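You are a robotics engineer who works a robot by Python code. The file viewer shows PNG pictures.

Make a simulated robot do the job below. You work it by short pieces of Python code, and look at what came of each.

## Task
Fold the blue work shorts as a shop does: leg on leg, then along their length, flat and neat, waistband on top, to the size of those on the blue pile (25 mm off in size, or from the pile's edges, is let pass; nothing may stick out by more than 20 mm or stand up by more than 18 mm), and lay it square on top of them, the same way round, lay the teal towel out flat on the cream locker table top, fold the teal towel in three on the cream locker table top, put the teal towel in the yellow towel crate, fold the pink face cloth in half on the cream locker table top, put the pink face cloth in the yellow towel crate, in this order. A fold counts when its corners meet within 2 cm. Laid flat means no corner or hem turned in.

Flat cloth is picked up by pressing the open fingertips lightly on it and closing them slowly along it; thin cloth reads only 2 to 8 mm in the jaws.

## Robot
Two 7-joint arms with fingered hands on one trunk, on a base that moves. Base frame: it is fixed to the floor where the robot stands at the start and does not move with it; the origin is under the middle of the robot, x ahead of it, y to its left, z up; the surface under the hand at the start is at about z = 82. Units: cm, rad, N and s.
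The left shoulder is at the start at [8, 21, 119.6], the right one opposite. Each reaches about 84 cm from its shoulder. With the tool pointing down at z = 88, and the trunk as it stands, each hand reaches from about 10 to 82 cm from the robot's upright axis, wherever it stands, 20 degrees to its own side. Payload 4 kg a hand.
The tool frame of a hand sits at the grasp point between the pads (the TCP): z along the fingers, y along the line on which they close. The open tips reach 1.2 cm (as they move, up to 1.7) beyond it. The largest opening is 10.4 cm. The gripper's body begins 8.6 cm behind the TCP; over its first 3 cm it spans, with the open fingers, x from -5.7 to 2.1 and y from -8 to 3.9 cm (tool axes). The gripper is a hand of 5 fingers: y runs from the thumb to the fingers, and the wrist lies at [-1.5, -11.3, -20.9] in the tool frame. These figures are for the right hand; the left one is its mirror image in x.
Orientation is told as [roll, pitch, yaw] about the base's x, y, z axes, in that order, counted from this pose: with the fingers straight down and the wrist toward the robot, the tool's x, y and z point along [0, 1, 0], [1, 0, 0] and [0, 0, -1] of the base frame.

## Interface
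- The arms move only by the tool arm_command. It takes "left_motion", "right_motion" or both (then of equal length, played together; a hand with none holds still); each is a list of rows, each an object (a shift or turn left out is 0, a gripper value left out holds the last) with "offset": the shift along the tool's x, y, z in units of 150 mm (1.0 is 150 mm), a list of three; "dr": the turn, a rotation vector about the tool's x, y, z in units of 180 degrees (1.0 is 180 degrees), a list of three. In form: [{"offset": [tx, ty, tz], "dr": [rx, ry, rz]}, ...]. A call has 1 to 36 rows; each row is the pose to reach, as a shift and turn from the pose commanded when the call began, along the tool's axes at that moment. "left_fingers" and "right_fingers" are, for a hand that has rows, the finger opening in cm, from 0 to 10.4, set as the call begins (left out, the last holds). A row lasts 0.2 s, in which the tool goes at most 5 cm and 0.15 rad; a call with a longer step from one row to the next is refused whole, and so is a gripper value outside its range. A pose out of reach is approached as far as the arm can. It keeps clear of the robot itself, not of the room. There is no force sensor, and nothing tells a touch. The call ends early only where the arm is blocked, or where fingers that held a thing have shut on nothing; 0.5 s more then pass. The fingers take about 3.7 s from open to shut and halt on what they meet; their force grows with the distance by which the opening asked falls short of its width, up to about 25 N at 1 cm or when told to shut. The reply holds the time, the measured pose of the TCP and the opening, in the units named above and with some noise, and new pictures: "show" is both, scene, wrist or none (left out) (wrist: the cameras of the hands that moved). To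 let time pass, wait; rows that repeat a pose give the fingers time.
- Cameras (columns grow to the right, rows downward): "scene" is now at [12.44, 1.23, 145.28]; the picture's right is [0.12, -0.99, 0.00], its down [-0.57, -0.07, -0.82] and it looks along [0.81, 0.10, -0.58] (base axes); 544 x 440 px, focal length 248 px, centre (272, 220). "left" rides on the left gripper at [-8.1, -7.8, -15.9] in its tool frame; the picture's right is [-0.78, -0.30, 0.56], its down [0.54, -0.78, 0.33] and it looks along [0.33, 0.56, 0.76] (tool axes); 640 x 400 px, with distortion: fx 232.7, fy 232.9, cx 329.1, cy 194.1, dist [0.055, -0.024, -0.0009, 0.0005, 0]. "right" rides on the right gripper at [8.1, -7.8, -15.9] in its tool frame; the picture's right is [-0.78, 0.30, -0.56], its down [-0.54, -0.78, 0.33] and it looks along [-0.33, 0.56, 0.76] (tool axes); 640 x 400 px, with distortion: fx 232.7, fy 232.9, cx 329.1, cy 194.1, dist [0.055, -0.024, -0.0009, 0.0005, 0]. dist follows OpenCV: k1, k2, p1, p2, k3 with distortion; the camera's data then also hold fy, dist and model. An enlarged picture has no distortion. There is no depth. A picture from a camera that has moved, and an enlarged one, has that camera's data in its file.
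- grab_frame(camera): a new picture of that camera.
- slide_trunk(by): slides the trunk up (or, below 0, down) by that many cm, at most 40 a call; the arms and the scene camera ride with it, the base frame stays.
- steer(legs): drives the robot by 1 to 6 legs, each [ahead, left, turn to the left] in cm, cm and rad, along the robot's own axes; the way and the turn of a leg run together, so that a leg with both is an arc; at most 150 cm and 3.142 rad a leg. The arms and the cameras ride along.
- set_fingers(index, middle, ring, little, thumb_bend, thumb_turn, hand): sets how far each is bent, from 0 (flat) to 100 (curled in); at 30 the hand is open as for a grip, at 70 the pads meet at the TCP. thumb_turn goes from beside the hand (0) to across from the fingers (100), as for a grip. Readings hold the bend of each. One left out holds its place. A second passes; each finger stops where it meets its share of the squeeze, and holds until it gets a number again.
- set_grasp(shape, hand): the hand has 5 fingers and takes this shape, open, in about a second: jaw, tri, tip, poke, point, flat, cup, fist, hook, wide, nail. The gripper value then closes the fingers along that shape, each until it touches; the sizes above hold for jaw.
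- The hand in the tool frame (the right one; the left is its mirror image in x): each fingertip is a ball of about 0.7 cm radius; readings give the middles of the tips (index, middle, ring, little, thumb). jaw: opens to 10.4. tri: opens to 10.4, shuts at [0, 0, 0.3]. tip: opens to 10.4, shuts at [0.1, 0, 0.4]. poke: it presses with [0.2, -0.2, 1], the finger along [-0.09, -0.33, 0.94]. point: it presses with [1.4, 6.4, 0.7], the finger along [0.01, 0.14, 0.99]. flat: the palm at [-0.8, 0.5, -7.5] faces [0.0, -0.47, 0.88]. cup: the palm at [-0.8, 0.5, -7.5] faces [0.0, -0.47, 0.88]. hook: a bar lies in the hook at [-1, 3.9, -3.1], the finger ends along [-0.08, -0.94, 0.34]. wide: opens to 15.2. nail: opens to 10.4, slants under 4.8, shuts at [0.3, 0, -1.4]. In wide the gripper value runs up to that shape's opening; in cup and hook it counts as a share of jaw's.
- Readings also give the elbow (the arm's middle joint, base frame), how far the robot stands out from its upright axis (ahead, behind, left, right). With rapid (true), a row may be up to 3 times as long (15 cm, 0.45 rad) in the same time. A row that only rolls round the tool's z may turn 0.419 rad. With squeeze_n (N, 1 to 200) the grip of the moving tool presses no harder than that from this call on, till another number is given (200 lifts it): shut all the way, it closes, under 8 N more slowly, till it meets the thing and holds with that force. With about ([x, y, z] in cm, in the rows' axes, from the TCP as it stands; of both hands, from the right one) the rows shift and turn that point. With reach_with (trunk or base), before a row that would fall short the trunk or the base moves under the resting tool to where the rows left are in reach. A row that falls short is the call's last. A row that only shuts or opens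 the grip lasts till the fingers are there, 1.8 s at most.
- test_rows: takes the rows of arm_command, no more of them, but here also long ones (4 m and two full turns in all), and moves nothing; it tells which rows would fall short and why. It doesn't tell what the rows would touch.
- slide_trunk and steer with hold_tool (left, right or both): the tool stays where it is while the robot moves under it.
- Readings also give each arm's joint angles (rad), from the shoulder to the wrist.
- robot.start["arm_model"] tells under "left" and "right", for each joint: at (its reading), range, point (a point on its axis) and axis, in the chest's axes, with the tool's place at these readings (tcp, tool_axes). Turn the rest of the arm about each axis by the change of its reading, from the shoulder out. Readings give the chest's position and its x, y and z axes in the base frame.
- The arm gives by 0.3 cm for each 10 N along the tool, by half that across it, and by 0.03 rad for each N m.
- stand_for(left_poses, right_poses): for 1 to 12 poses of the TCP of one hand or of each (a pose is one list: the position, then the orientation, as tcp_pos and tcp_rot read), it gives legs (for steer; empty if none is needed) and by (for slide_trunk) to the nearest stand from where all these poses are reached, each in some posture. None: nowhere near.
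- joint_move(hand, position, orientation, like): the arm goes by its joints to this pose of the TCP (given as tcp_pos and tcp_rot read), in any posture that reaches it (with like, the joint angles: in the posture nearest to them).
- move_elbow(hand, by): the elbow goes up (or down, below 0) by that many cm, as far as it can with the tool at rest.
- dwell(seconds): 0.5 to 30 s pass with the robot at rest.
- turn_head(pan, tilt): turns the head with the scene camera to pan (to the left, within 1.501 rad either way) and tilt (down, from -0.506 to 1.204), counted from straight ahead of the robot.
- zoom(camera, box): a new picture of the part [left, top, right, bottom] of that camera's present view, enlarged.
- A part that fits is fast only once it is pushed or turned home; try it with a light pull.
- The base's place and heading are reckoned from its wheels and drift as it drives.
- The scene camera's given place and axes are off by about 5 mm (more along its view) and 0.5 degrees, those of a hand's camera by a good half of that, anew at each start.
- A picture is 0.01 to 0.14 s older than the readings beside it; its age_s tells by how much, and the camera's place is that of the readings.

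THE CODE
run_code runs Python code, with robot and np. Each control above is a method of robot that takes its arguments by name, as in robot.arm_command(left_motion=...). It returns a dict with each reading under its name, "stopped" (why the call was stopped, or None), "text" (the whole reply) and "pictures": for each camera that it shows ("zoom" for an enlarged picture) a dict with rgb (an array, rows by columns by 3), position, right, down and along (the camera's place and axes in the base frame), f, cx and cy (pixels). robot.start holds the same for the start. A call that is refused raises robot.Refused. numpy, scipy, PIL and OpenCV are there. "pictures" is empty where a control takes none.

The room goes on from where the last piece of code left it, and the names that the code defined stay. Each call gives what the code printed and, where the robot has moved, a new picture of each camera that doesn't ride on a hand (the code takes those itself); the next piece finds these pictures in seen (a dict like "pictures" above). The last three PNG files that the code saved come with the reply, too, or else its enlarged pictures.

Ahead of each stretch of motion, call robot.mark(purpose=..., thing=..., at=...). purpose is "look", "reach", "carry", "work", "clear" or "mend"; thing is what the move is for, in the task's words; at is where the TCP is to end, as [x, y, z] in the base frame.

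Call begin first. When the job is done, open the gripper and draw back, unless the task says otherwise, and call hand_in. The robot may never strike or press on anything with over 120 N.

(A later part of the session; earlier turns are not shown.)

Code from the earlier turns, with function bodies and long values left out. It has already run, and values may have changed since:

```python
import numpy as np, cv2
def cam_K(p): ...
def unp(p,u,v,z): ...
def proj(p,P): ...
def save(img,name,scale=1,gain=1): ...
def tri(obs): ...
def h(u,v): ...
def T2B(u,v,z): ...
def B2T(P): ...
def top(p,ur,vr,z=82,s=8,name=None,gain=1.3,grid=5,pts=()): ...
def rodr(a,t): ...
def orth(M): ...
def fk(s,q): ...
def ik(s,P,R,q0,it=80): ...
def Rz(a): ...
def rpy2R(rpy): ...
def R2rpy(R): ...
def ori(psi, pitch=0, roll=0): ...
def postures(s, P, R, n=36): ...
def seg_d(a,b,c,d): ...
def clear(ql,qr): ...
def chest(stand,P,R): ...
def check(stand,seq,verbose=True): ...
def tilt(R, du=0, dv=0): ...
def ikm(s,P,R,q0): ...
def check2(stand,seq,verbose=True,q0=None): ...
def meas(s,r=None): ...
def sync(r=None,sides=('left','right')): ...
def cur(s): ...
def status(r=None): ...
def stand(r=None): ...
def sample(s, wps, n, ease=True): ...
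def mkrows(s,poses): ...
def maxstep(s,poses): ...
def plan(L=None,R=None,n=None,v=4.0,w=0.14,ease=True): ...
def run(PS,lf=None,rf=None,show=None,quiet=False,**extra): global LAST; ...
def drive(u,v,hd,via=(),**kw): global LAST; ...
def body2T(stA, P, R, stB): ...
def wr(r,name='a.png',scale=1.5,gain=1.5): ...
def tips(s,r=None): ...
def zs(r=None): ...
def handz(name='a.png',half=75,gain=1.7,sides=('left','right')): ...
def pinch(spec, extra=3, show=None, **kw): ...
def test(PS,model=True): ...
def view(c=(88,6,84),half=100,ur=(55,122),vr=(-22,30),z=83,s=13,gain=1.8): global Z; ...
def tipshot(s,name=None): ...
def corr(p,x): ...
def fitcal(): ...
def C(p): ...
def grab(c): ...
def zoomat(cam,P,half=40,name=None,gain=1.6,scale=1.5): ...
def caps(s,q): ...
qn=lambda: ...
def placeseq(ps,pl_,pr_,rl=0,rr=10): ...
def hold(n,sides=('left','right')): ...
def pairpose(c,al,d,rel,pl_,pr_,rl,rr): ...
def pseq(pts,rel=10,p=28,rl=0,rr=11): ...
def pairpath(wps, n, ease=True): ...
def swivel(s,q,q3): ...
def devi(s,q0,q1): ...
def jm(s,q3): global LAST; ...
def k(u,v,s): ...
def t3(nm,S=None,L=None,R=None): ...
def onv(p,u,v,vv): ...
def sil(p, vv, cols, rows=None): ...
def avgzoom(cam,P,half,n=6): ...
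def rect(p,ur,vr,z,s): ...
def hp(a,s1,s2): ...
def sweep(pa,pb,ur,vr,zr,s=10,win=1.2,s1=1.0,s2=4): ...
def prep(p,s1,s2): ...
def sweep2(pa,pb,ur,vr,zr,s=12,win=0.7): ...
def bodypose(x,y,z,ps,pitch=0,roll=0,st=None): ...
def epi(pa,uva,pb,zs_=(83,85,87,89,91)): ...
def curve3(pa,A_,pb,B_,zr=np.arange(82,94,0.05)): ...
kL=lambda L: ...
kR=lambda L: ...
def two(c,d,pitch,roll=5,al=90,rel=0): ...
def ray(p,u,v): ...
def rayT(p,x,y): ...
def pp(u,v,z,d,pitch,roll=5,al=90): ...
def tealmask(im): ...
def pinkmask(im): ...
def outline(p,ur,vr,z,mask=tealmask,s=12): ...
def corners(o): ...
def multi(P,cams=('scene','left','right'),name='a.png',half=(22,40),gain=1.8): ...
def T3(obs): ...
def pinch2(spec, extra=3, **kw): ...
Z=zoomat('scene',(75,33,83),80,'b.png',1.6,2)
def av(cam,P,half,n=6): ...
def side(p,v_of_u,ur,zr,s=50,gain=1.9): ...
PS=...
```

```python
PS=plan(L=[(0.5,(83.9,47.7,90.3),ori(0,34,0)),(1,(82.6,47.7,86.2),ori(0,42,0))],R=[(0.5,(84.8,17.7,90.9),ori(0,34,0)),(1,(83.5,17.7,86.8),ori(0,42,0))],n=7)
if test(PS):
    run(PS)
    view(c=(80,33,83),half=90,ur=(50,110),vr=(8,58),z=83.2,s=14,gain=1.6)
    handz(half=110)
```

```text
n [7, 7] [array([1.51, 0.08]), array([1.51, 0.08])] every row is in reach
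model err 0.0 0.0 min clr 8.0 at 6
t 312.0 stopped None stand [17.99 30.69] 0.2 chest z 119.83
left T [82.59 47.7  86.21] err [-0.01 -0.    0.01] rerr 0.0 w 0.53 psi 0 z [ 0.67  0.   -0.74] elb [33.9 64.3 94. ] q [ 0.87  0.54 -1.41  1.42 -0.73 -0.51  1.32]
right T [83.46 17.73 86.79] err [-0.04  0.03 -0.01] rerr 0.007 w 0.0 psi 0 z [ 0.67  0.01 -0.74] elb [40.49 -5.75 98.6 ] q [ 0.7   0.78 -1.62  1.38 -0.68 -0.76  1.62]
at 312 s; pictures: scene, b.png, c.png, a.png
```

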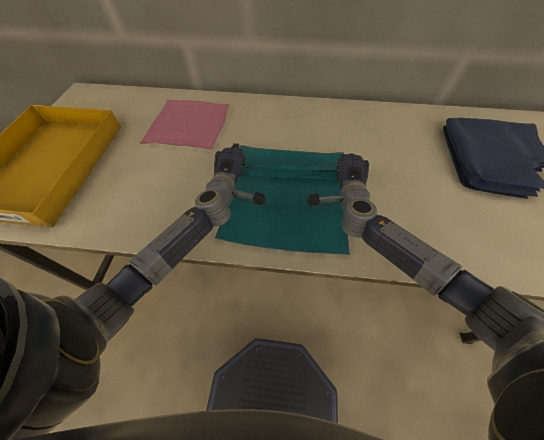

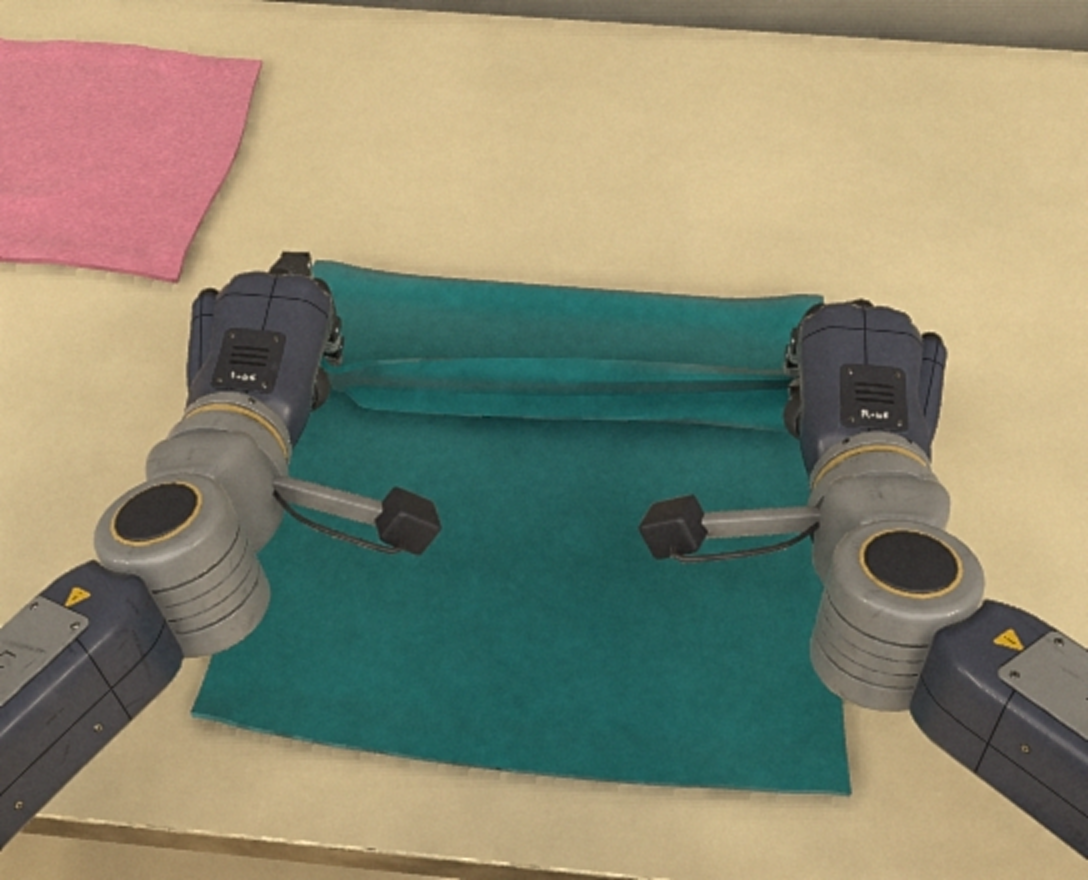

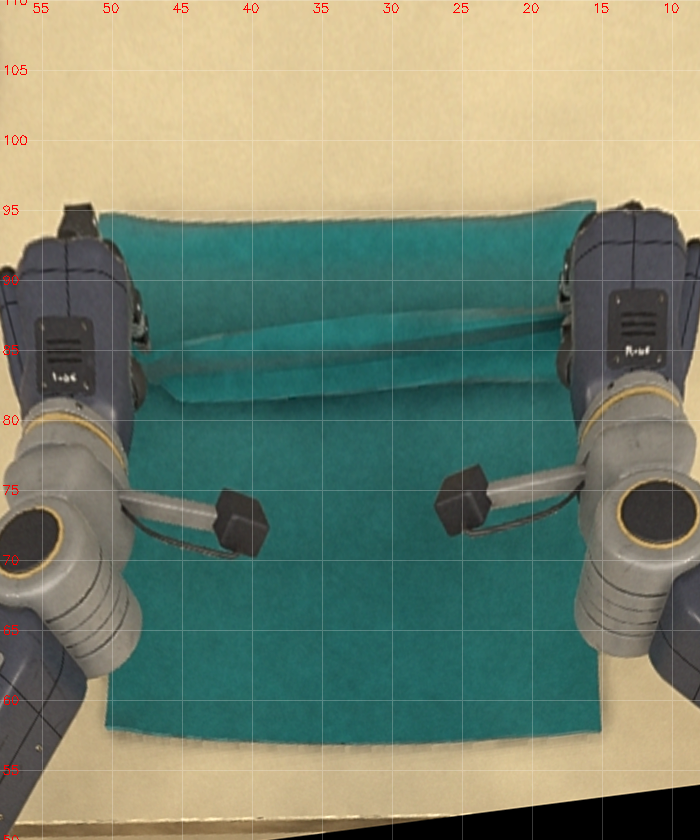

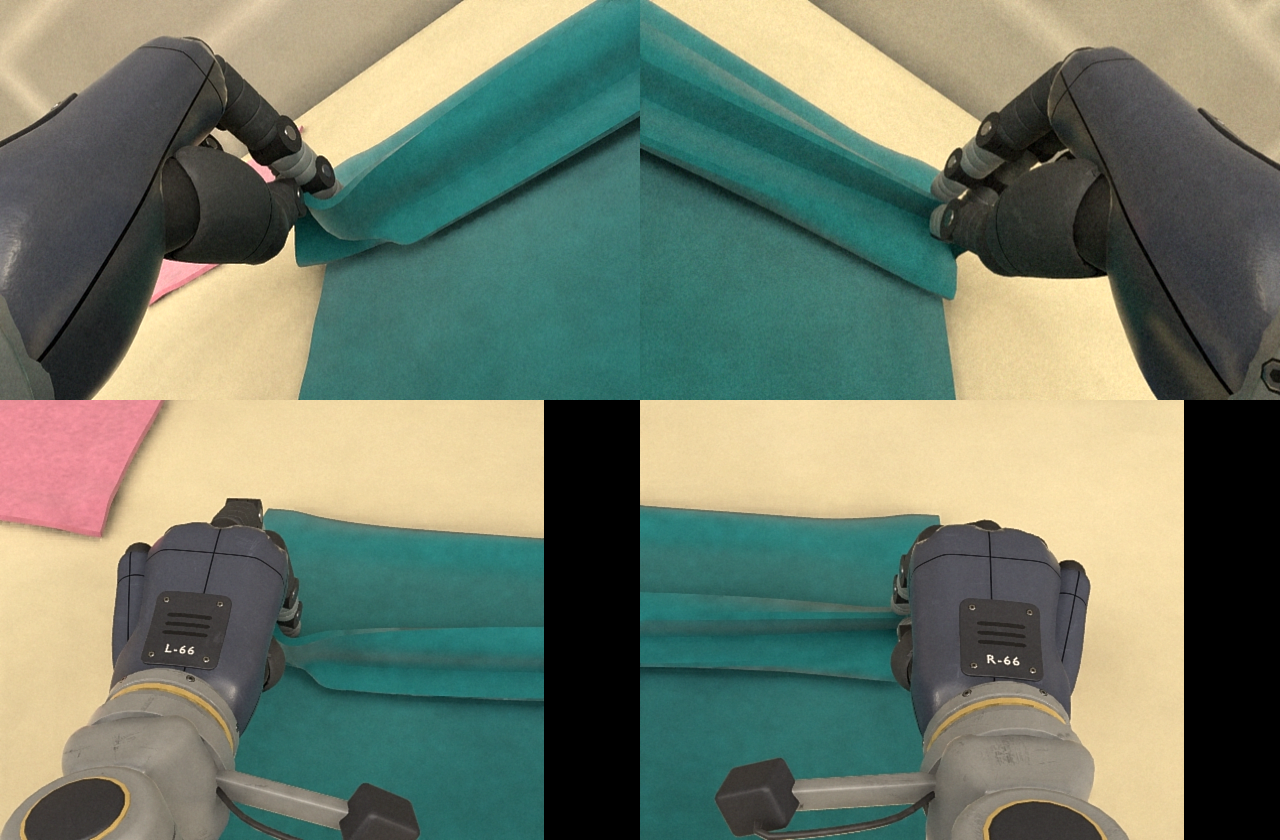

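```python
PS=plan(L=[(0.25,(88,47.7,92.5),ori(0,42,0)),(0.47,(98.0,47.7,97.0),ori(0,42,0)),(0.53,(97.6,47.7,97.3),ori(0,44,0)),(0.78,(91.0,47.7,91.2),ori(0,50,0)),(1,(85.2,47.7,85.9),ori(0,45,0))],
        R=[(0.25,(88.5,17.7,93),ori(0,42,0)),(0.47,(98.0,17.7,97.0),ori(0,42,0)),(0.53,(97.6,17.7,97.3),ori(0,44,0)),(0.78,(91.2,17.7,91.6),ori(0,50,0)),(1,(85.4,17.7,86.4),ori(0,45,0))],n=22,ease=False)
if test(PS):
    o=check2(stand(),[(PS['left'][i],PS['right'][i]) for i in range(1,22,2)],True,qn())
```

```text
n [22, 22] [array([3.  , 0.02]), array([2.82, 0.02])] every row is in reach
model err 0.0 0.0 min clr 8.0 at 9
0.0 0.0 clr 8.0 [ 0.8   0.63 -1.39  1.42 -0.61 -0.56  1.29] [ 0.68  0.84 -1.59  1.39 -0.58 -0.77  1.56] elz 95 100
0.0 0.0 clr 8.0 [ 0.73  0.73 -1.36  1.39 -0.5  -0.59  1.27] [ 0.62  0.91 -1.54  1.36 -0.49 -0.76  1.52] elz 97 101
0.0 0.0 clr 8.0 [ 0.65  0.83 -1.32  1.32 -0.41 -0.59  1.26] [ 0.56  0.98 -1.5   1.29 -0.4  -0.74  1.5 ] elz 99 103
0.0 0.0 clr 8.0 [ 0.5   0.98 -1.26  1.1  -0.31 -0.53  1.28] [ 0.43  1.09 -1.44  1.08 -0.31 -0.64  1.5 ] elz 103 106
0.0 0.0 clr 8.0 [ 0.4   1.08 -1.22  0.91 -0.25 -0.46  1.29] [ 0.33  1.17 -1.4   0.89 -0.26 -0.55  1.5 ] elz 105 108
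0.0 0.0 clr 8.0 [ 0.41  1.04 -1.19  0.95 -0.36 -0.46  1.34] [ 0.35  1.14 -1.39  0.93 -0.36 -0.57  1.55] elz 104 107
0.0 0.0 clr 8.0 [ 0.45  0.93 -1.16  1.03 -0.55 -0.46  1.42] [ 0.4   1.05 -1.39  1.01 -0.52 -0.6   1.64] elz 101 105
0.0 0.0 clr 8.0 [ 0.5   0.78 -1.13  1.11 -0.81 -0.44  1.53] [ 0.46  0.94 -1.41  1.09 -0.72 -0.63  1.74] elz 98 102
0.0 0.0 clr 8.0 [ 0.56  0.67 -1.13  1.16 -0.96 -0.43  1.59] [ 0.52  0.85 -1.45  1.15 -0.83 -0.66  1.78] elz 96 100
0.0 0.0 clr 8.0 [ 0.63  0.59 -1.18  1.22 -0.94 -0.43  1.53] [ 0.58  0.8  -1.49  1.21 -0.83 -0.68  1.74] elz 95 99
0.0 0.0 clr 8.0 [ 0.7   0.52 -1.22  1.28 -0.93 -0.42  1.48] [ 0.64  0.74 -1.54  1.27 -0.83 -0.69  1.72] elz 94 98
at 312 s; pictures: scene
```

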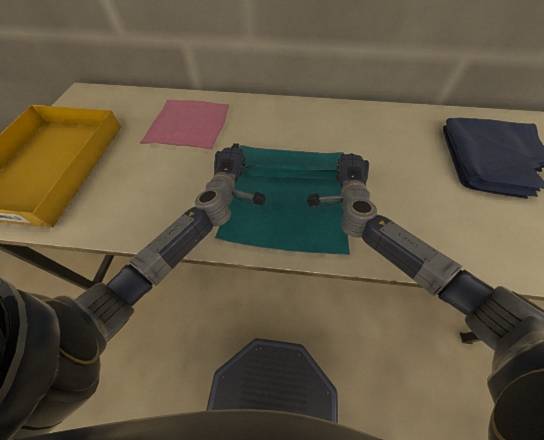

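```python
robot.mark(purpose='mend',thing='teal towel',at=T2B(85.2,47.7,85.9).tolist())
run(PS)
view(c=(80,33,83),half=90,ur=(50,110),vr=(8,58),z=83.2,s=14,gain=1.6)
handz(half=110)
def prof(Z,z=83.2,vs=(48,45,40,33,26,20,17.5),ur=(50,112),vr=(8,58)):
    o=outline(Z,ur,vr,z)
    for v in vs:
        m=np.abs(o[:,1]-v)<0.15;print(v,o[m,0].min().round(2),o[m,0].max().round(2),(o[m,0].max()-o[m,0].min()).round(2))
prof(Z)
```

```text
t 316.9 stopped None stand [17.99 30.69] 0.2 chest z 119.83
left T [85.13 47.63 85.88] err [-0.07 -0.07 -0.02] rerr 0.003 w 0.55 psi 0 z [ 0.71  0.   -0.71] elb [34.98 62.14 93.3 ] q [ 0.72  0.51 -1.22  1.29 -0.93 -0.42  1.45]
right T [85.35 17.71 86.41] err [-0.05  0.01  0.01] rerr 0.005 w 0.0 psi 0 z [ 0.71 -0.   -0.71] elb [40.92 -4.32 98.  ] q [ 0.63  0.76 -1.56  1.27 -0.82 -0.72  1.73]
48 57.71 97.29 39.58
45 57.38 96.96 39.58
40 57.12 96.46 39.33
33 56.88 96.96 40.08
26 57.04 97.62 40.58
20 57.46 98.04 40.58
17.5 57.62 98.21 40.58
at 317 s; pictures: scene, b.png, c.png, a.png
```

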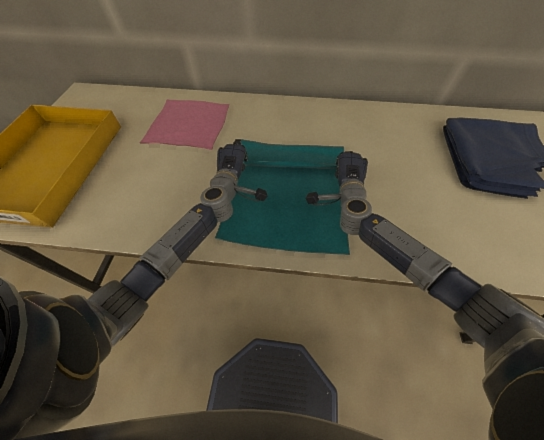

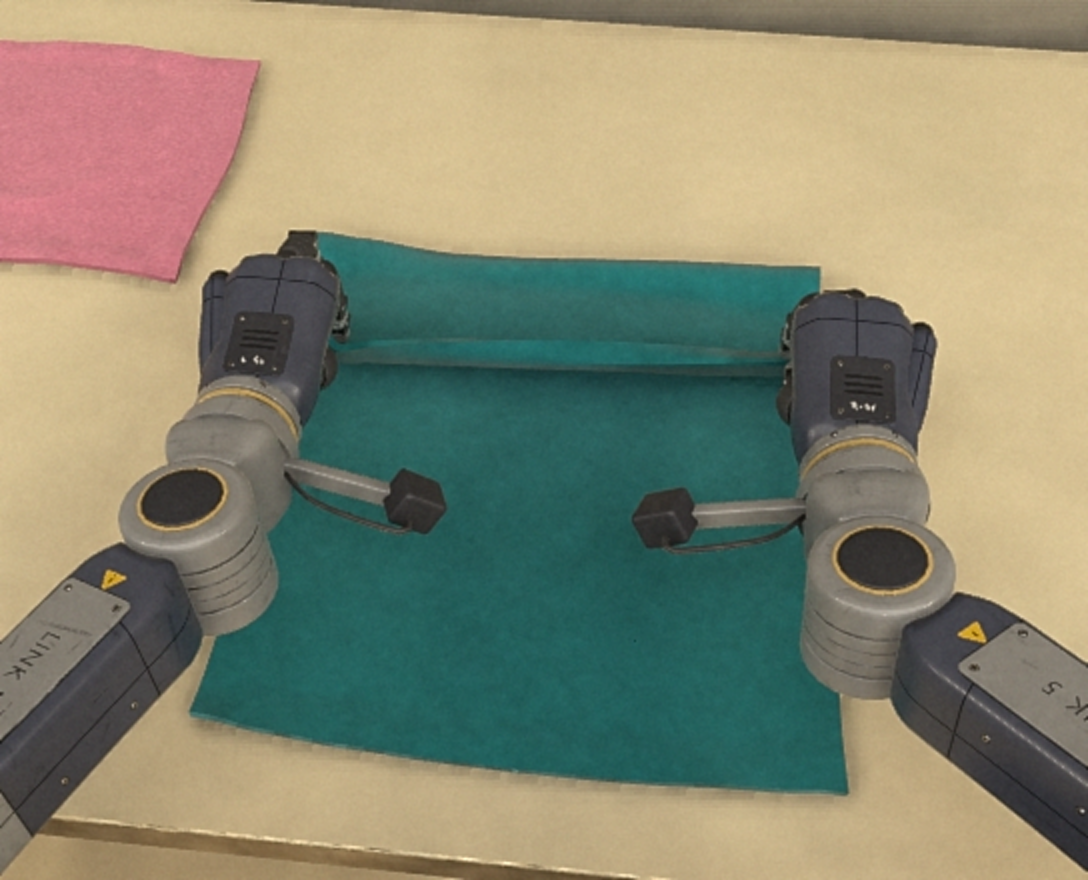

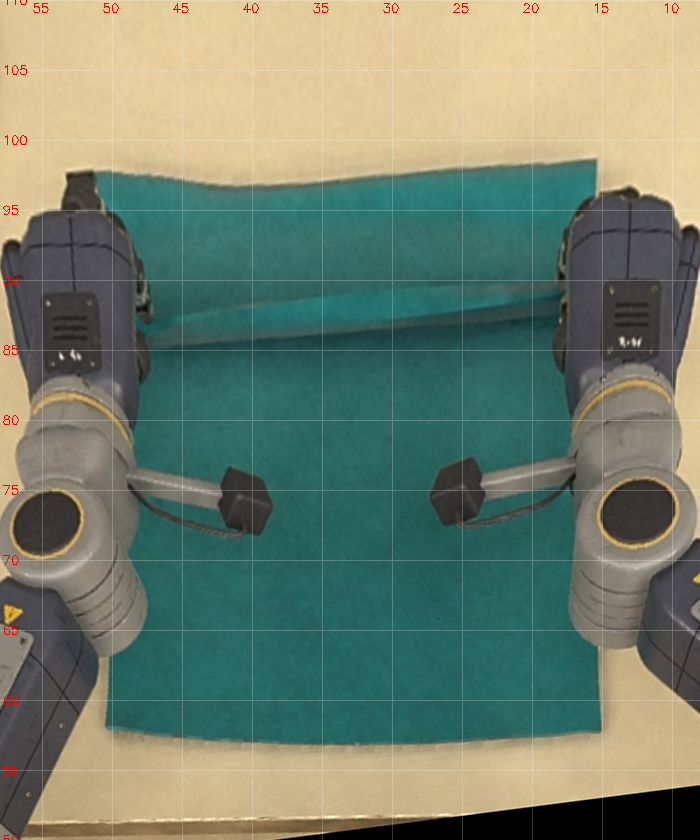

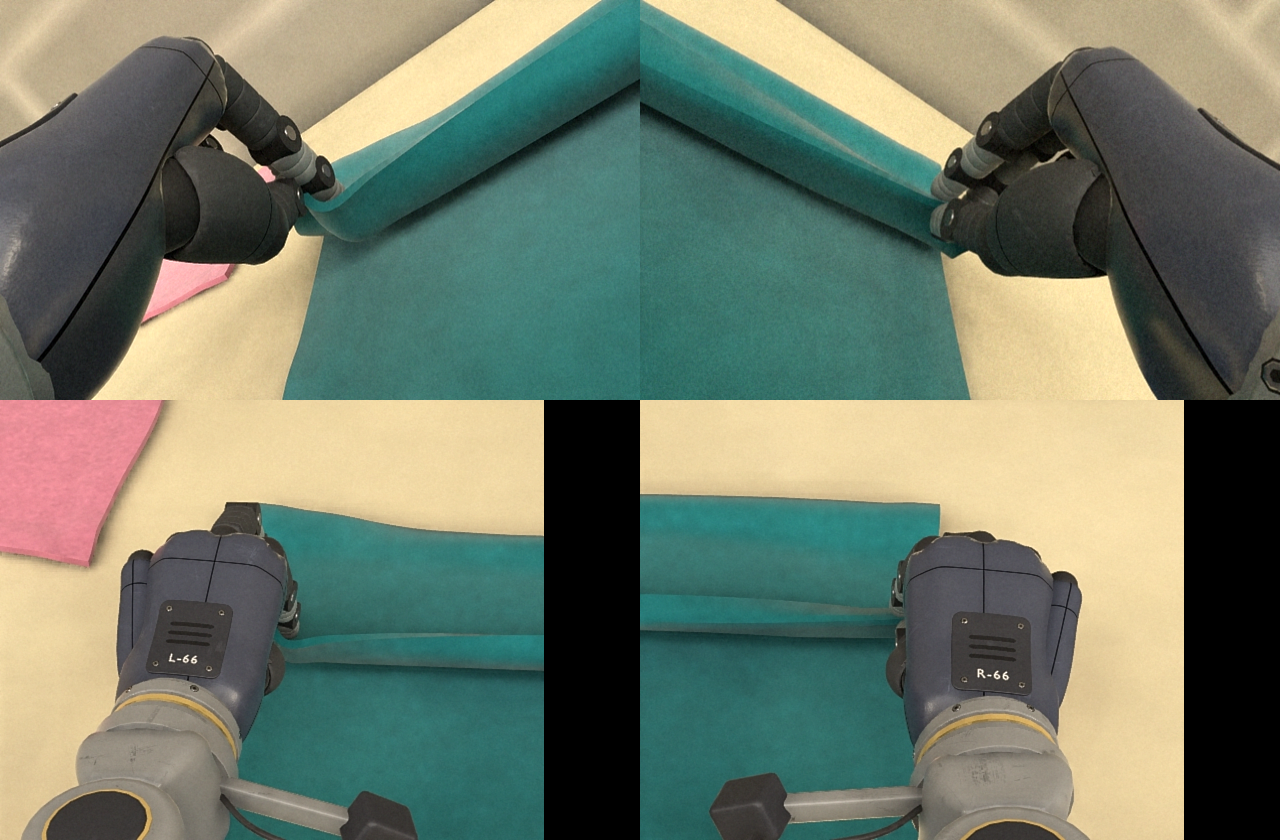

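```python
robot.mark(purpose='work',thing='teal towel',at=T2B(82.4,47.5,85.9).tolist())
PS=plan(L=[(1,(82.4,47.5,85.9),ori(0,45,0))],R=[(1,(81.5,17.5,86.3),ori(0,45,0))],n=5)
if test(PS):
    run(PS)
    view(c=(80,33,83),half=90,ur=(50,110),vr=(8,58),z=83.2,s=14,gain=1.6)
    handz(half=110);prof(Z)
```

```text
n [5, 5] [array([0.76, 0.  ]), array([1.06, 0.  ])] every row is in reach
model err 0.0 0.0 min clr 8.0 at 3
t 319.0 stopped None stand [17.99 30.69] 0.2 chest z 119.84
left T [82.39 47.49 85.95] err [-0.01 -0.01  0.05] rerr 0.002 w 0.55 psi 0 z [ 0.71 -0.   -0.71] elb [32.14 61.76 92.4 ] q [ 0.85  0.43 -1.31  1.4  -0.91 -0.42  1.37]
right T [81.46 17.53 86.29] err [-0.04  0.03 -0.01] rerr 0.005 w 0.0 psi 0 z [ 0.71 -0.   -0.71] elb [37.56 -5.31 96.5 ] q [ 0.78  0.68 -1.65  1.42 -0.86 -0.75  1.67]
48 57.71 95.79 38.08
45 57.38 95.46 38.08
40 57.12 95.04 37.92
33 56.88 95.29 38.42
26 57.04 95.79 38.75
20 57.46 96.29 38.83
17.5 57.62 96.46 38.83
at 319 s; pictures: scene, b.png, c.png, a.png
```

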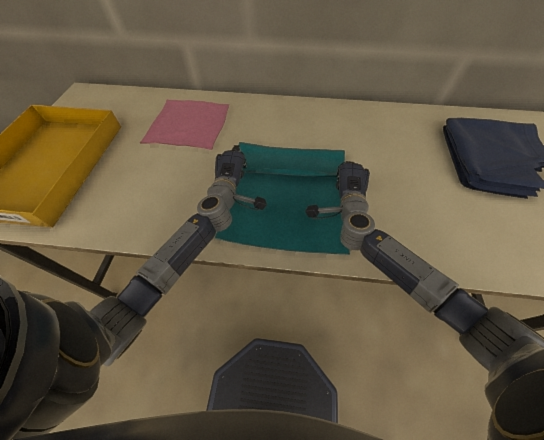

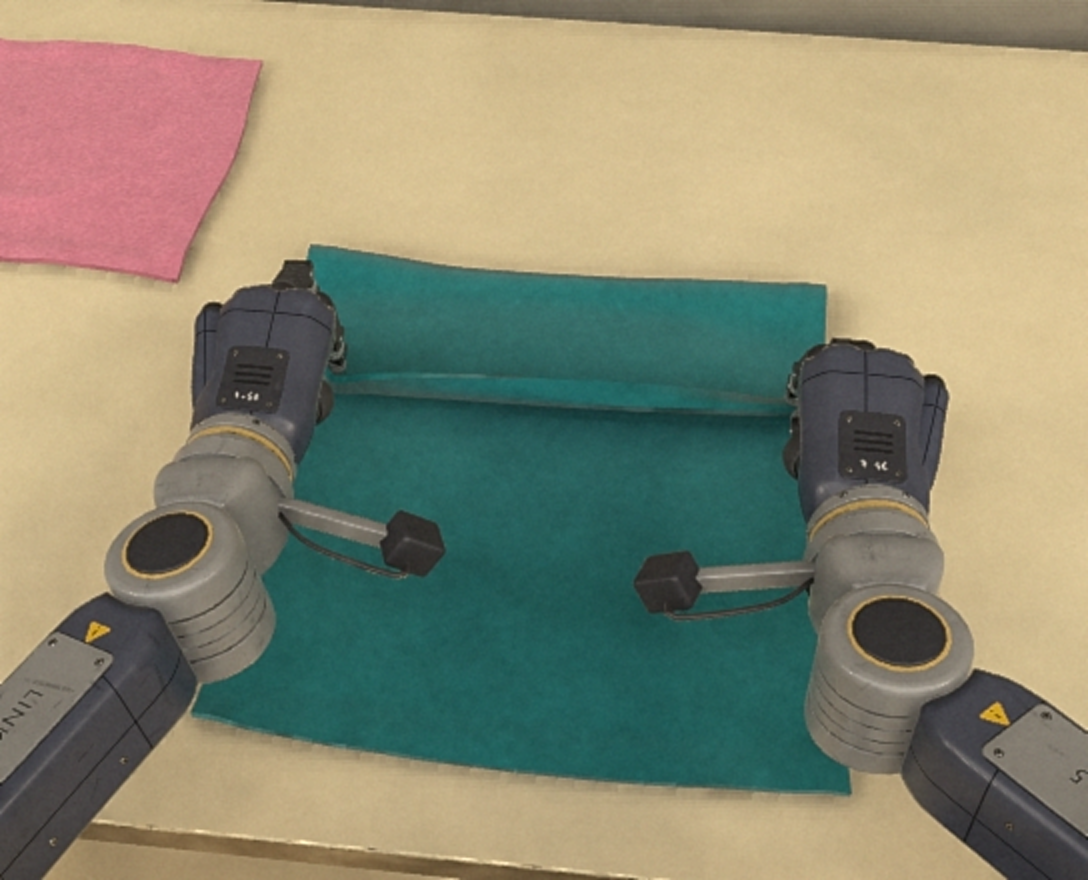

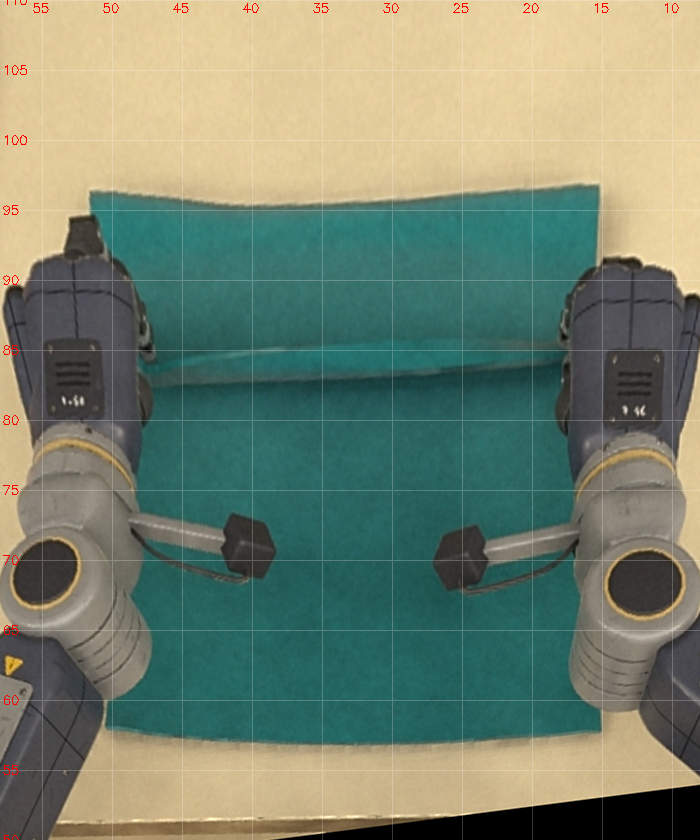

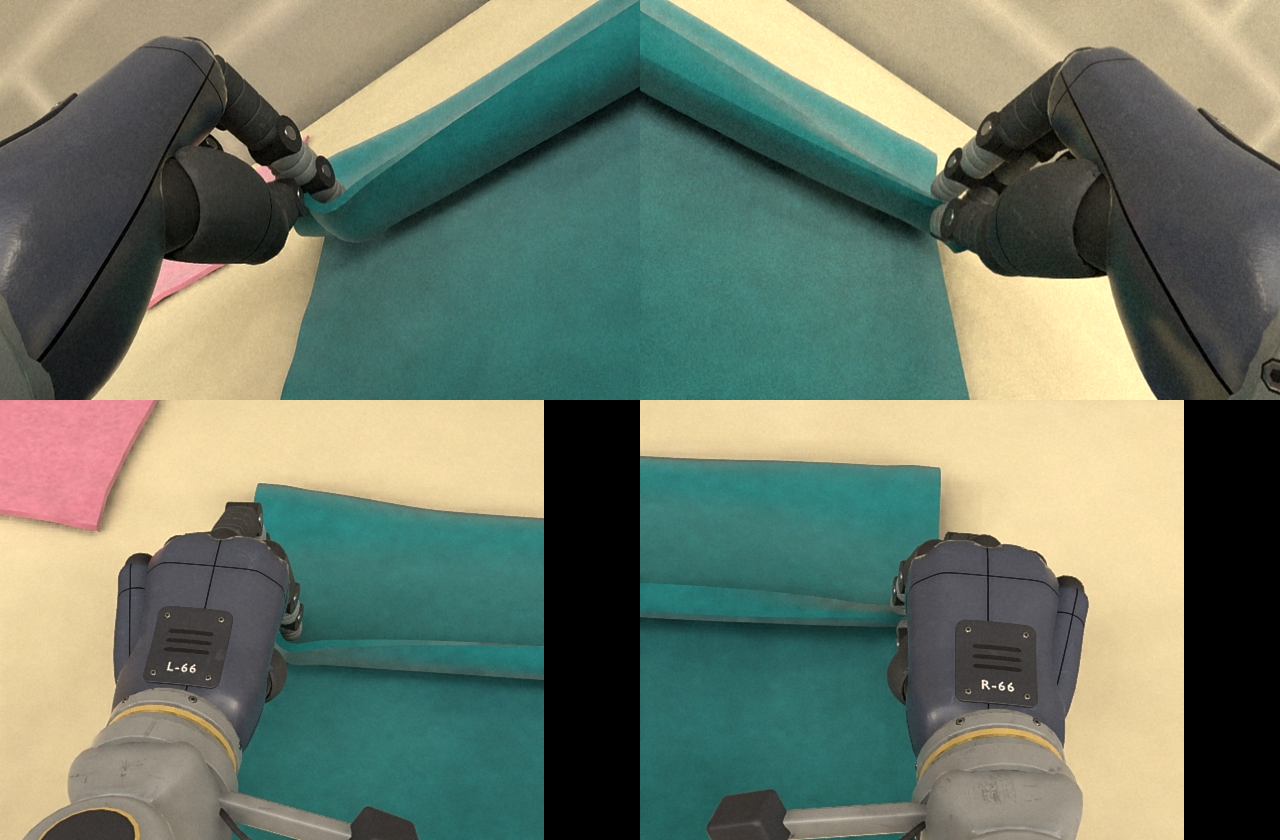

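```python
PS=plan(L=[(1,(82.1,47.1,85.9),ori(0,45,0))],R=[(1,(80.8,17.2,86.3),ori(0,45,0))],n=2)
run(PS,quiet=True)
robot.mark(purpose='clear',thing='teal towel',at=T2B(68,48,92).tolist())
PS=plan(L=[(0.36,(82.3,47.1,86.0),ori(0,27,0)),(0.52,(80.5,47.2,85.3),ori(0,17,0)),(0.76,(75.0,47.4,85.0),ori(0,10,0)),(1,(68,48,92),ori(0,5,0))],
        R=[(0.36,(81.0,17.3,86.1),ori(0,27,0)),(0.52,(79.6,17.3,85.3),ori(0,17,0)),(0.76,(74.5,17.4,85.0),ori(0,10,0)),(1,(68,17.6,92),ori(0,5,0))],n=18,ease=False)
if test(PS):
    run(PS,lf=3.4,rf=3.4)
    view(c=(78,33,83),half=80,ur=(50,102),vr=(8,58),z=83.2,s=16,gain=1.6);prof(Z)
    PLc=grab('left');PRc=grab('right');save(np.vstack([PLc['rgb'],PRc['rgb']]),'a.png',1.5,1.7)
```

```text
n [18, 18] [array([2.99, 0.06]), array([2.91, 0.06])] every row is in reach
model err 0.0 0.0 min clr 7.8 at 5
t 323.9 stopped None stand [17.99 30.69] 0.2 chest z 119.77
left T [67.95 48.09 92.03] err [-0.05  0.09  0.03] rerr 0.003 w 3.31 psi 0 z [ 0.09 -0.   -1.  ] elb [ 37.47  72.15 101.5 ] q [ 0.96  0.92 -1.46  1.96  0.44 -1.39  0.82]
right T [67.96 17.62 91.96] err [-0.04  0.02 -0.04] rerr 0.007 w 3.45 psi 0 z [ 0.09 -0.   -1.  ] elb [ 42.89 -10.74 105.7 ] q [ 0.79  1.08 -1.55  1.93  0.46 -1.41  1.1 ]
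48 57.62 95.12 37.5
45 57.38 95.38 38.0
40 57.04 95.46 38.42
33 56.88 95.54 38.67
26 57.04 95.79 38.75
20 57.46 95.79 38.33
17.5 57.62 95.96 38.33
at 324 s; pictures: scene, b.png, c.png, a.png
```

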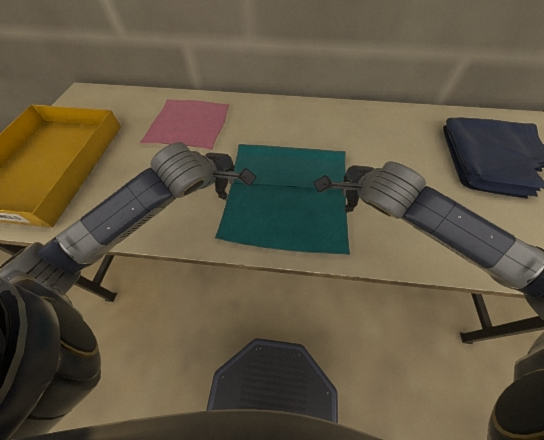

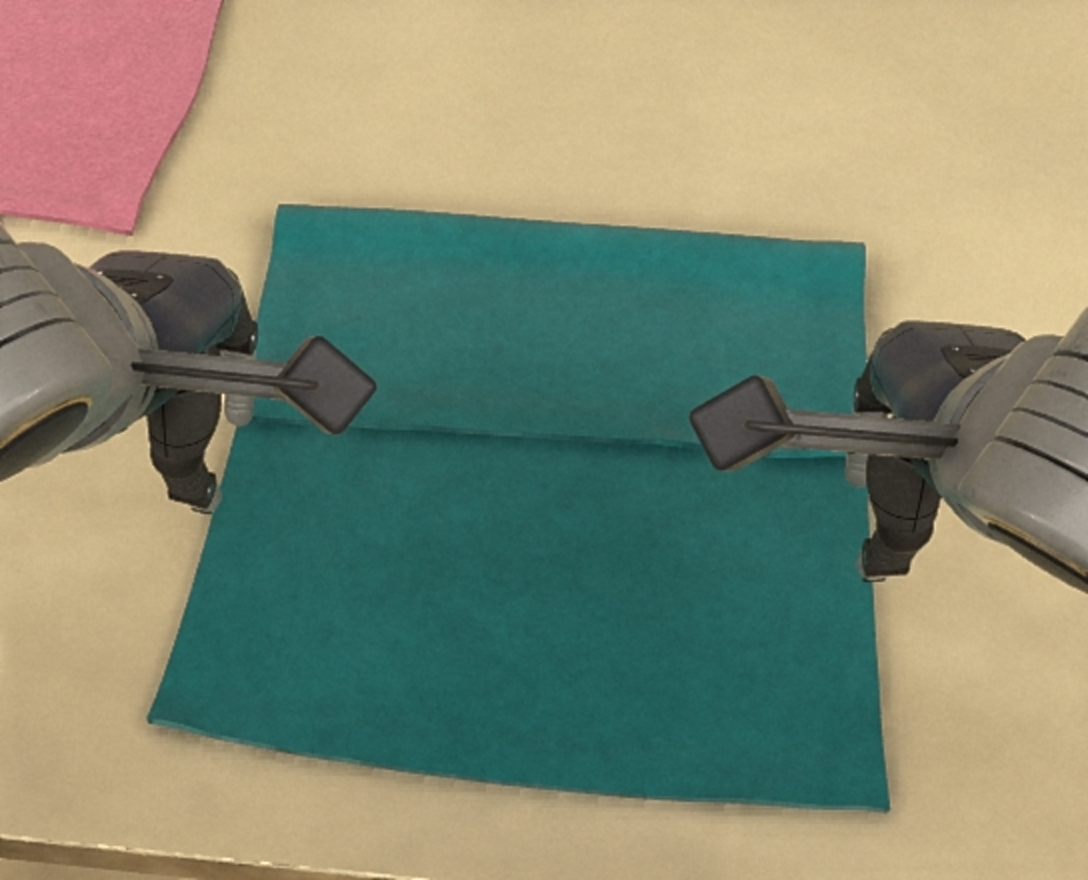

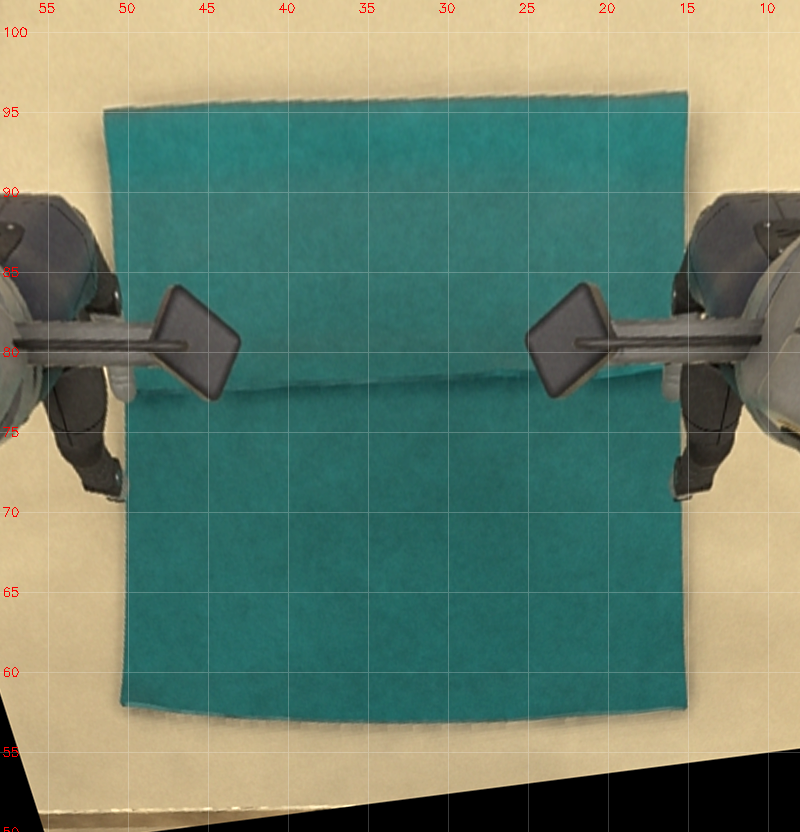

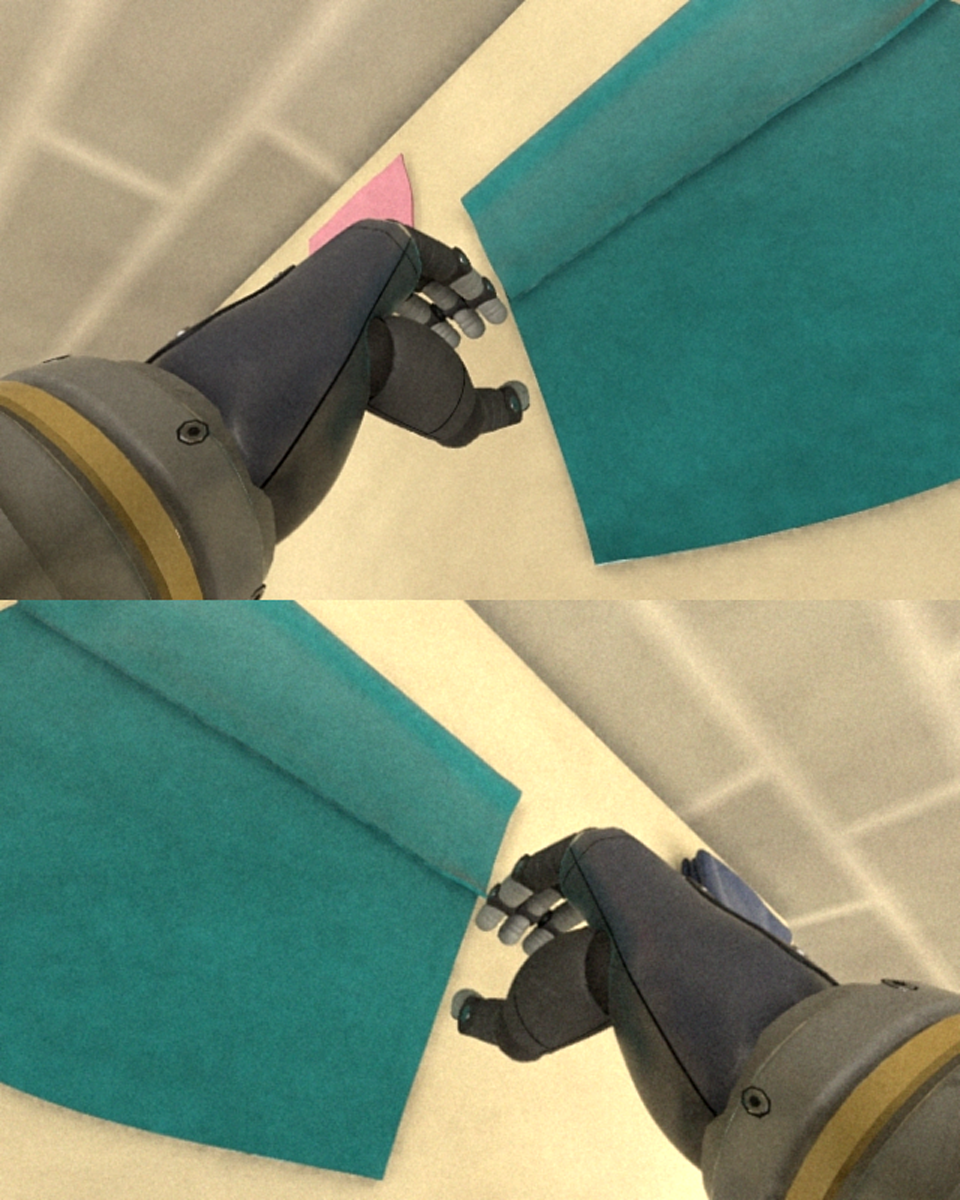

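```python
oL=outline(PLc,(50,70),(38,58),82.55);oR=outline(PRc,(50,70),(8,28),82.55)
print(corners(oL)['NL'],corners(oR)['NR'])
uL=oL[np.abs(oL[:,1]-47.9)<.15,0].min();uR=oR[np.abs(oR[:,1]-17.7)<.15,0].min();print(uL,uR)
robot.mark(purpose='reach',thing='teal towel',at=T2B(uL+.5,47.9,83.2).tolist())
PS=plan(L=[(0.5,(uL+2,47.9,88.5),ori(-3,3,0)),(0.8,(uL+.5,47.9,84.8),ori(-4,3,0)),(1,(uL+.5,47.9,83.17),ori(-4,3,0))],
        R=[(0.5,(uR+2,17.7,88.5),ori(2,3,0)),(0.8,(uR+.5,17.7,84.8),ori(3,3,0)),(1,(uR+.5,17.7,83.17),ori(3,3,0))],n=10)
if test(PS):
    run(PS,lf=4.8,rf=4.8);zs();handz()
```

```text
[58.46 50.79] [57.62 15.29]
58.041666666666664 57.458333333333336
n [10, 10] [array([2.09, 0.02]), array([2.22, 0.01])] every row is in reach
model err 0.0 0.0 min clr 8.4 at 0
t 326.4 stopped None stand [17.99 30.69] 0.2 chest z 119.78
left T [58.46 47.95 83.37] err [-0.08  0.05  0.2 ] rerr 0.005 w 4.58 psi -4 z [ 0.06 -0.01 -1.  ] elb [26.85 73.04 98.9 ] q [ 1.43  0.77 -2.02  2.11  0.18 -1.17  0.83]
right T [57.91 17.73 83.4 ] err [-0.05  0.03  0.23] rerr 0.003 w 4.78 psi 3 z [ 0.05  0.   -1.  ] elb [ 35.59 -12.91 102.3 ] q [ 1.07  0.92 -2.04  2.1   0.13 -1.29  1.23]
left cmd 83.17 dz 0.2 tip z [83.14 83.13 83.39 84.8  82.81] w 4.58 [52.0, 51.0, 52.0, 52.0, 54.0, 100.0]
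right cmd 83.17 dz 0.23 tip z [83.22 83.28 83.6  84.8  82.91] w 4.78 [52.0, 52.0, 52.0, 52.0, 51.0, 100.0]
at 326 s; pictures: scene, a.png
```

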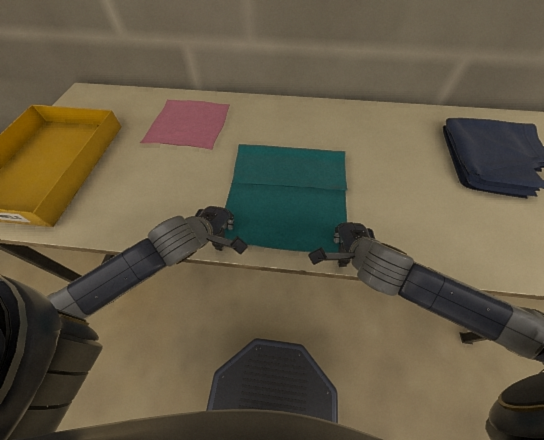

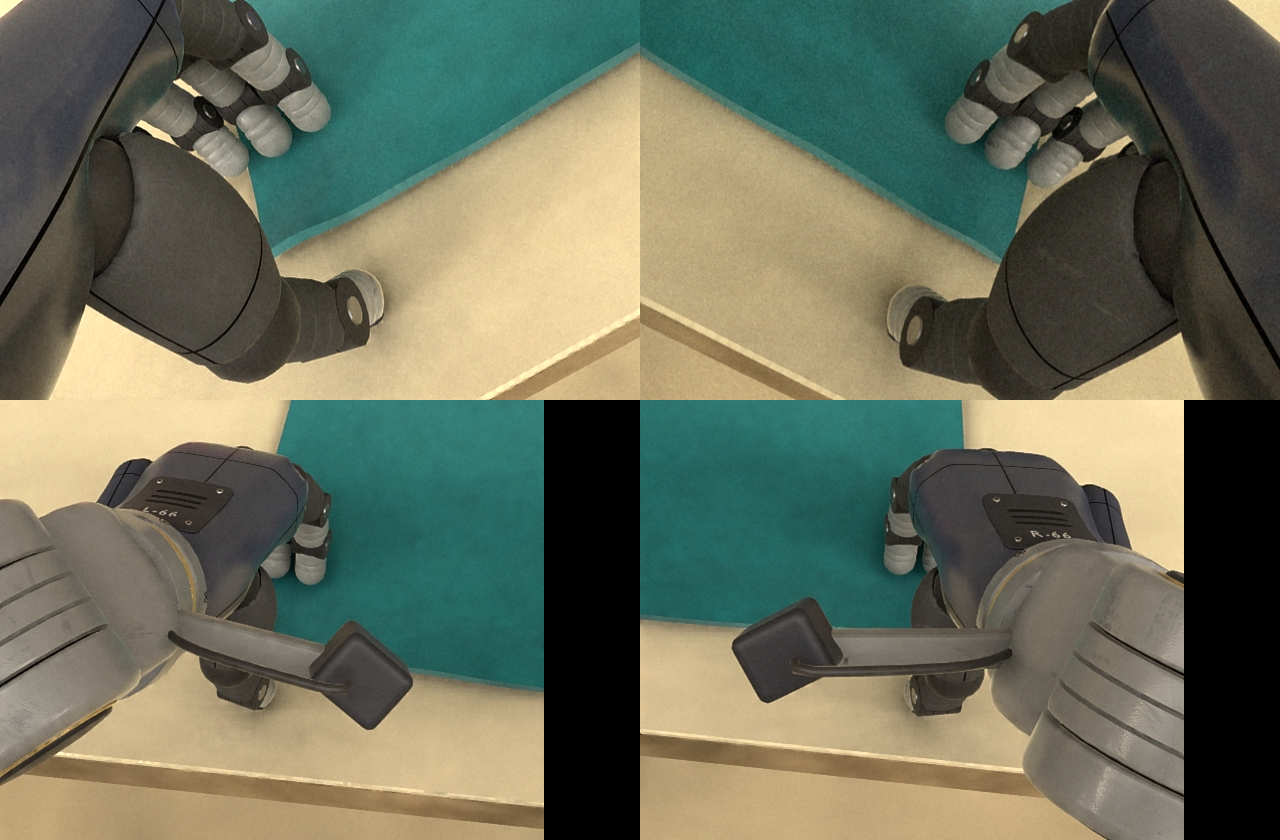

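```python
pinch2({'left':(1.9,83.08,-4,3,10),'right':(1.9,83.08,3,3,10)});zs()
handz('b.png')
robot.mark(purpose='work',thing='teal towel',at=T2B(92.3,48.4,86.2).tolist())
PL,_=cur('left');PR,_=cur('right');print(PL,PR)
PS=plan(L=[(1,PL+[2.2,0.1,5.5],ori(-2,0,0))],R=[(1,PR+[2.4,0.0,5.5],ori(1,0,0))],n=5)
if test(PS): run(PS);handz()
```

```text
left cmd 83.08 dz 0.34 tip z [83.16 83.04 83.45 84.7  83.05] w 0.0 [71.0, 70.0, 72.0, 72.0, 70.0, 100.0]
right cmd 83.08 dz 0.42 tip z [83.29 83.01 83.32 84.69 82.98] w 0.0 [71.0, 71.0, 72.0, 72.0, 69.0, 100.0]
[60.44 47.77 83.08] [59.86 17.8  83.08]
n [5, 5] [array([1.6 , 0.05]), array([1.63, 0.05])] every row is in reach
model err 0.0 0.0 min clr 8.5 at 4
t 331.7 stopped None stand [17.99 30.69] 0.2 chest z 119.78
left T [62.59 47.86 88.63] err [-0.04 -0.01  0.05] rerr 0.004 w 0.0 psi -2 z [ 0. -0. -1.] elb [33.52 71.91 99.3 ] q [ 1.11  0.81 -1.6   2.06  0.41 -1.41  0.78]
right T [62.23 17.78 88.58] err [-0.02 -0.02  0.  ] rerr 0.006 w 0.0 psi 1 z [ 0. -0. -1.] elb [ 40.05 -11.43 103.69] q [ 0.88  1.   -1.69  2.04  0.42 -1.45  1.12]
at 332 s; pictures: scene, b.png, a.png
```

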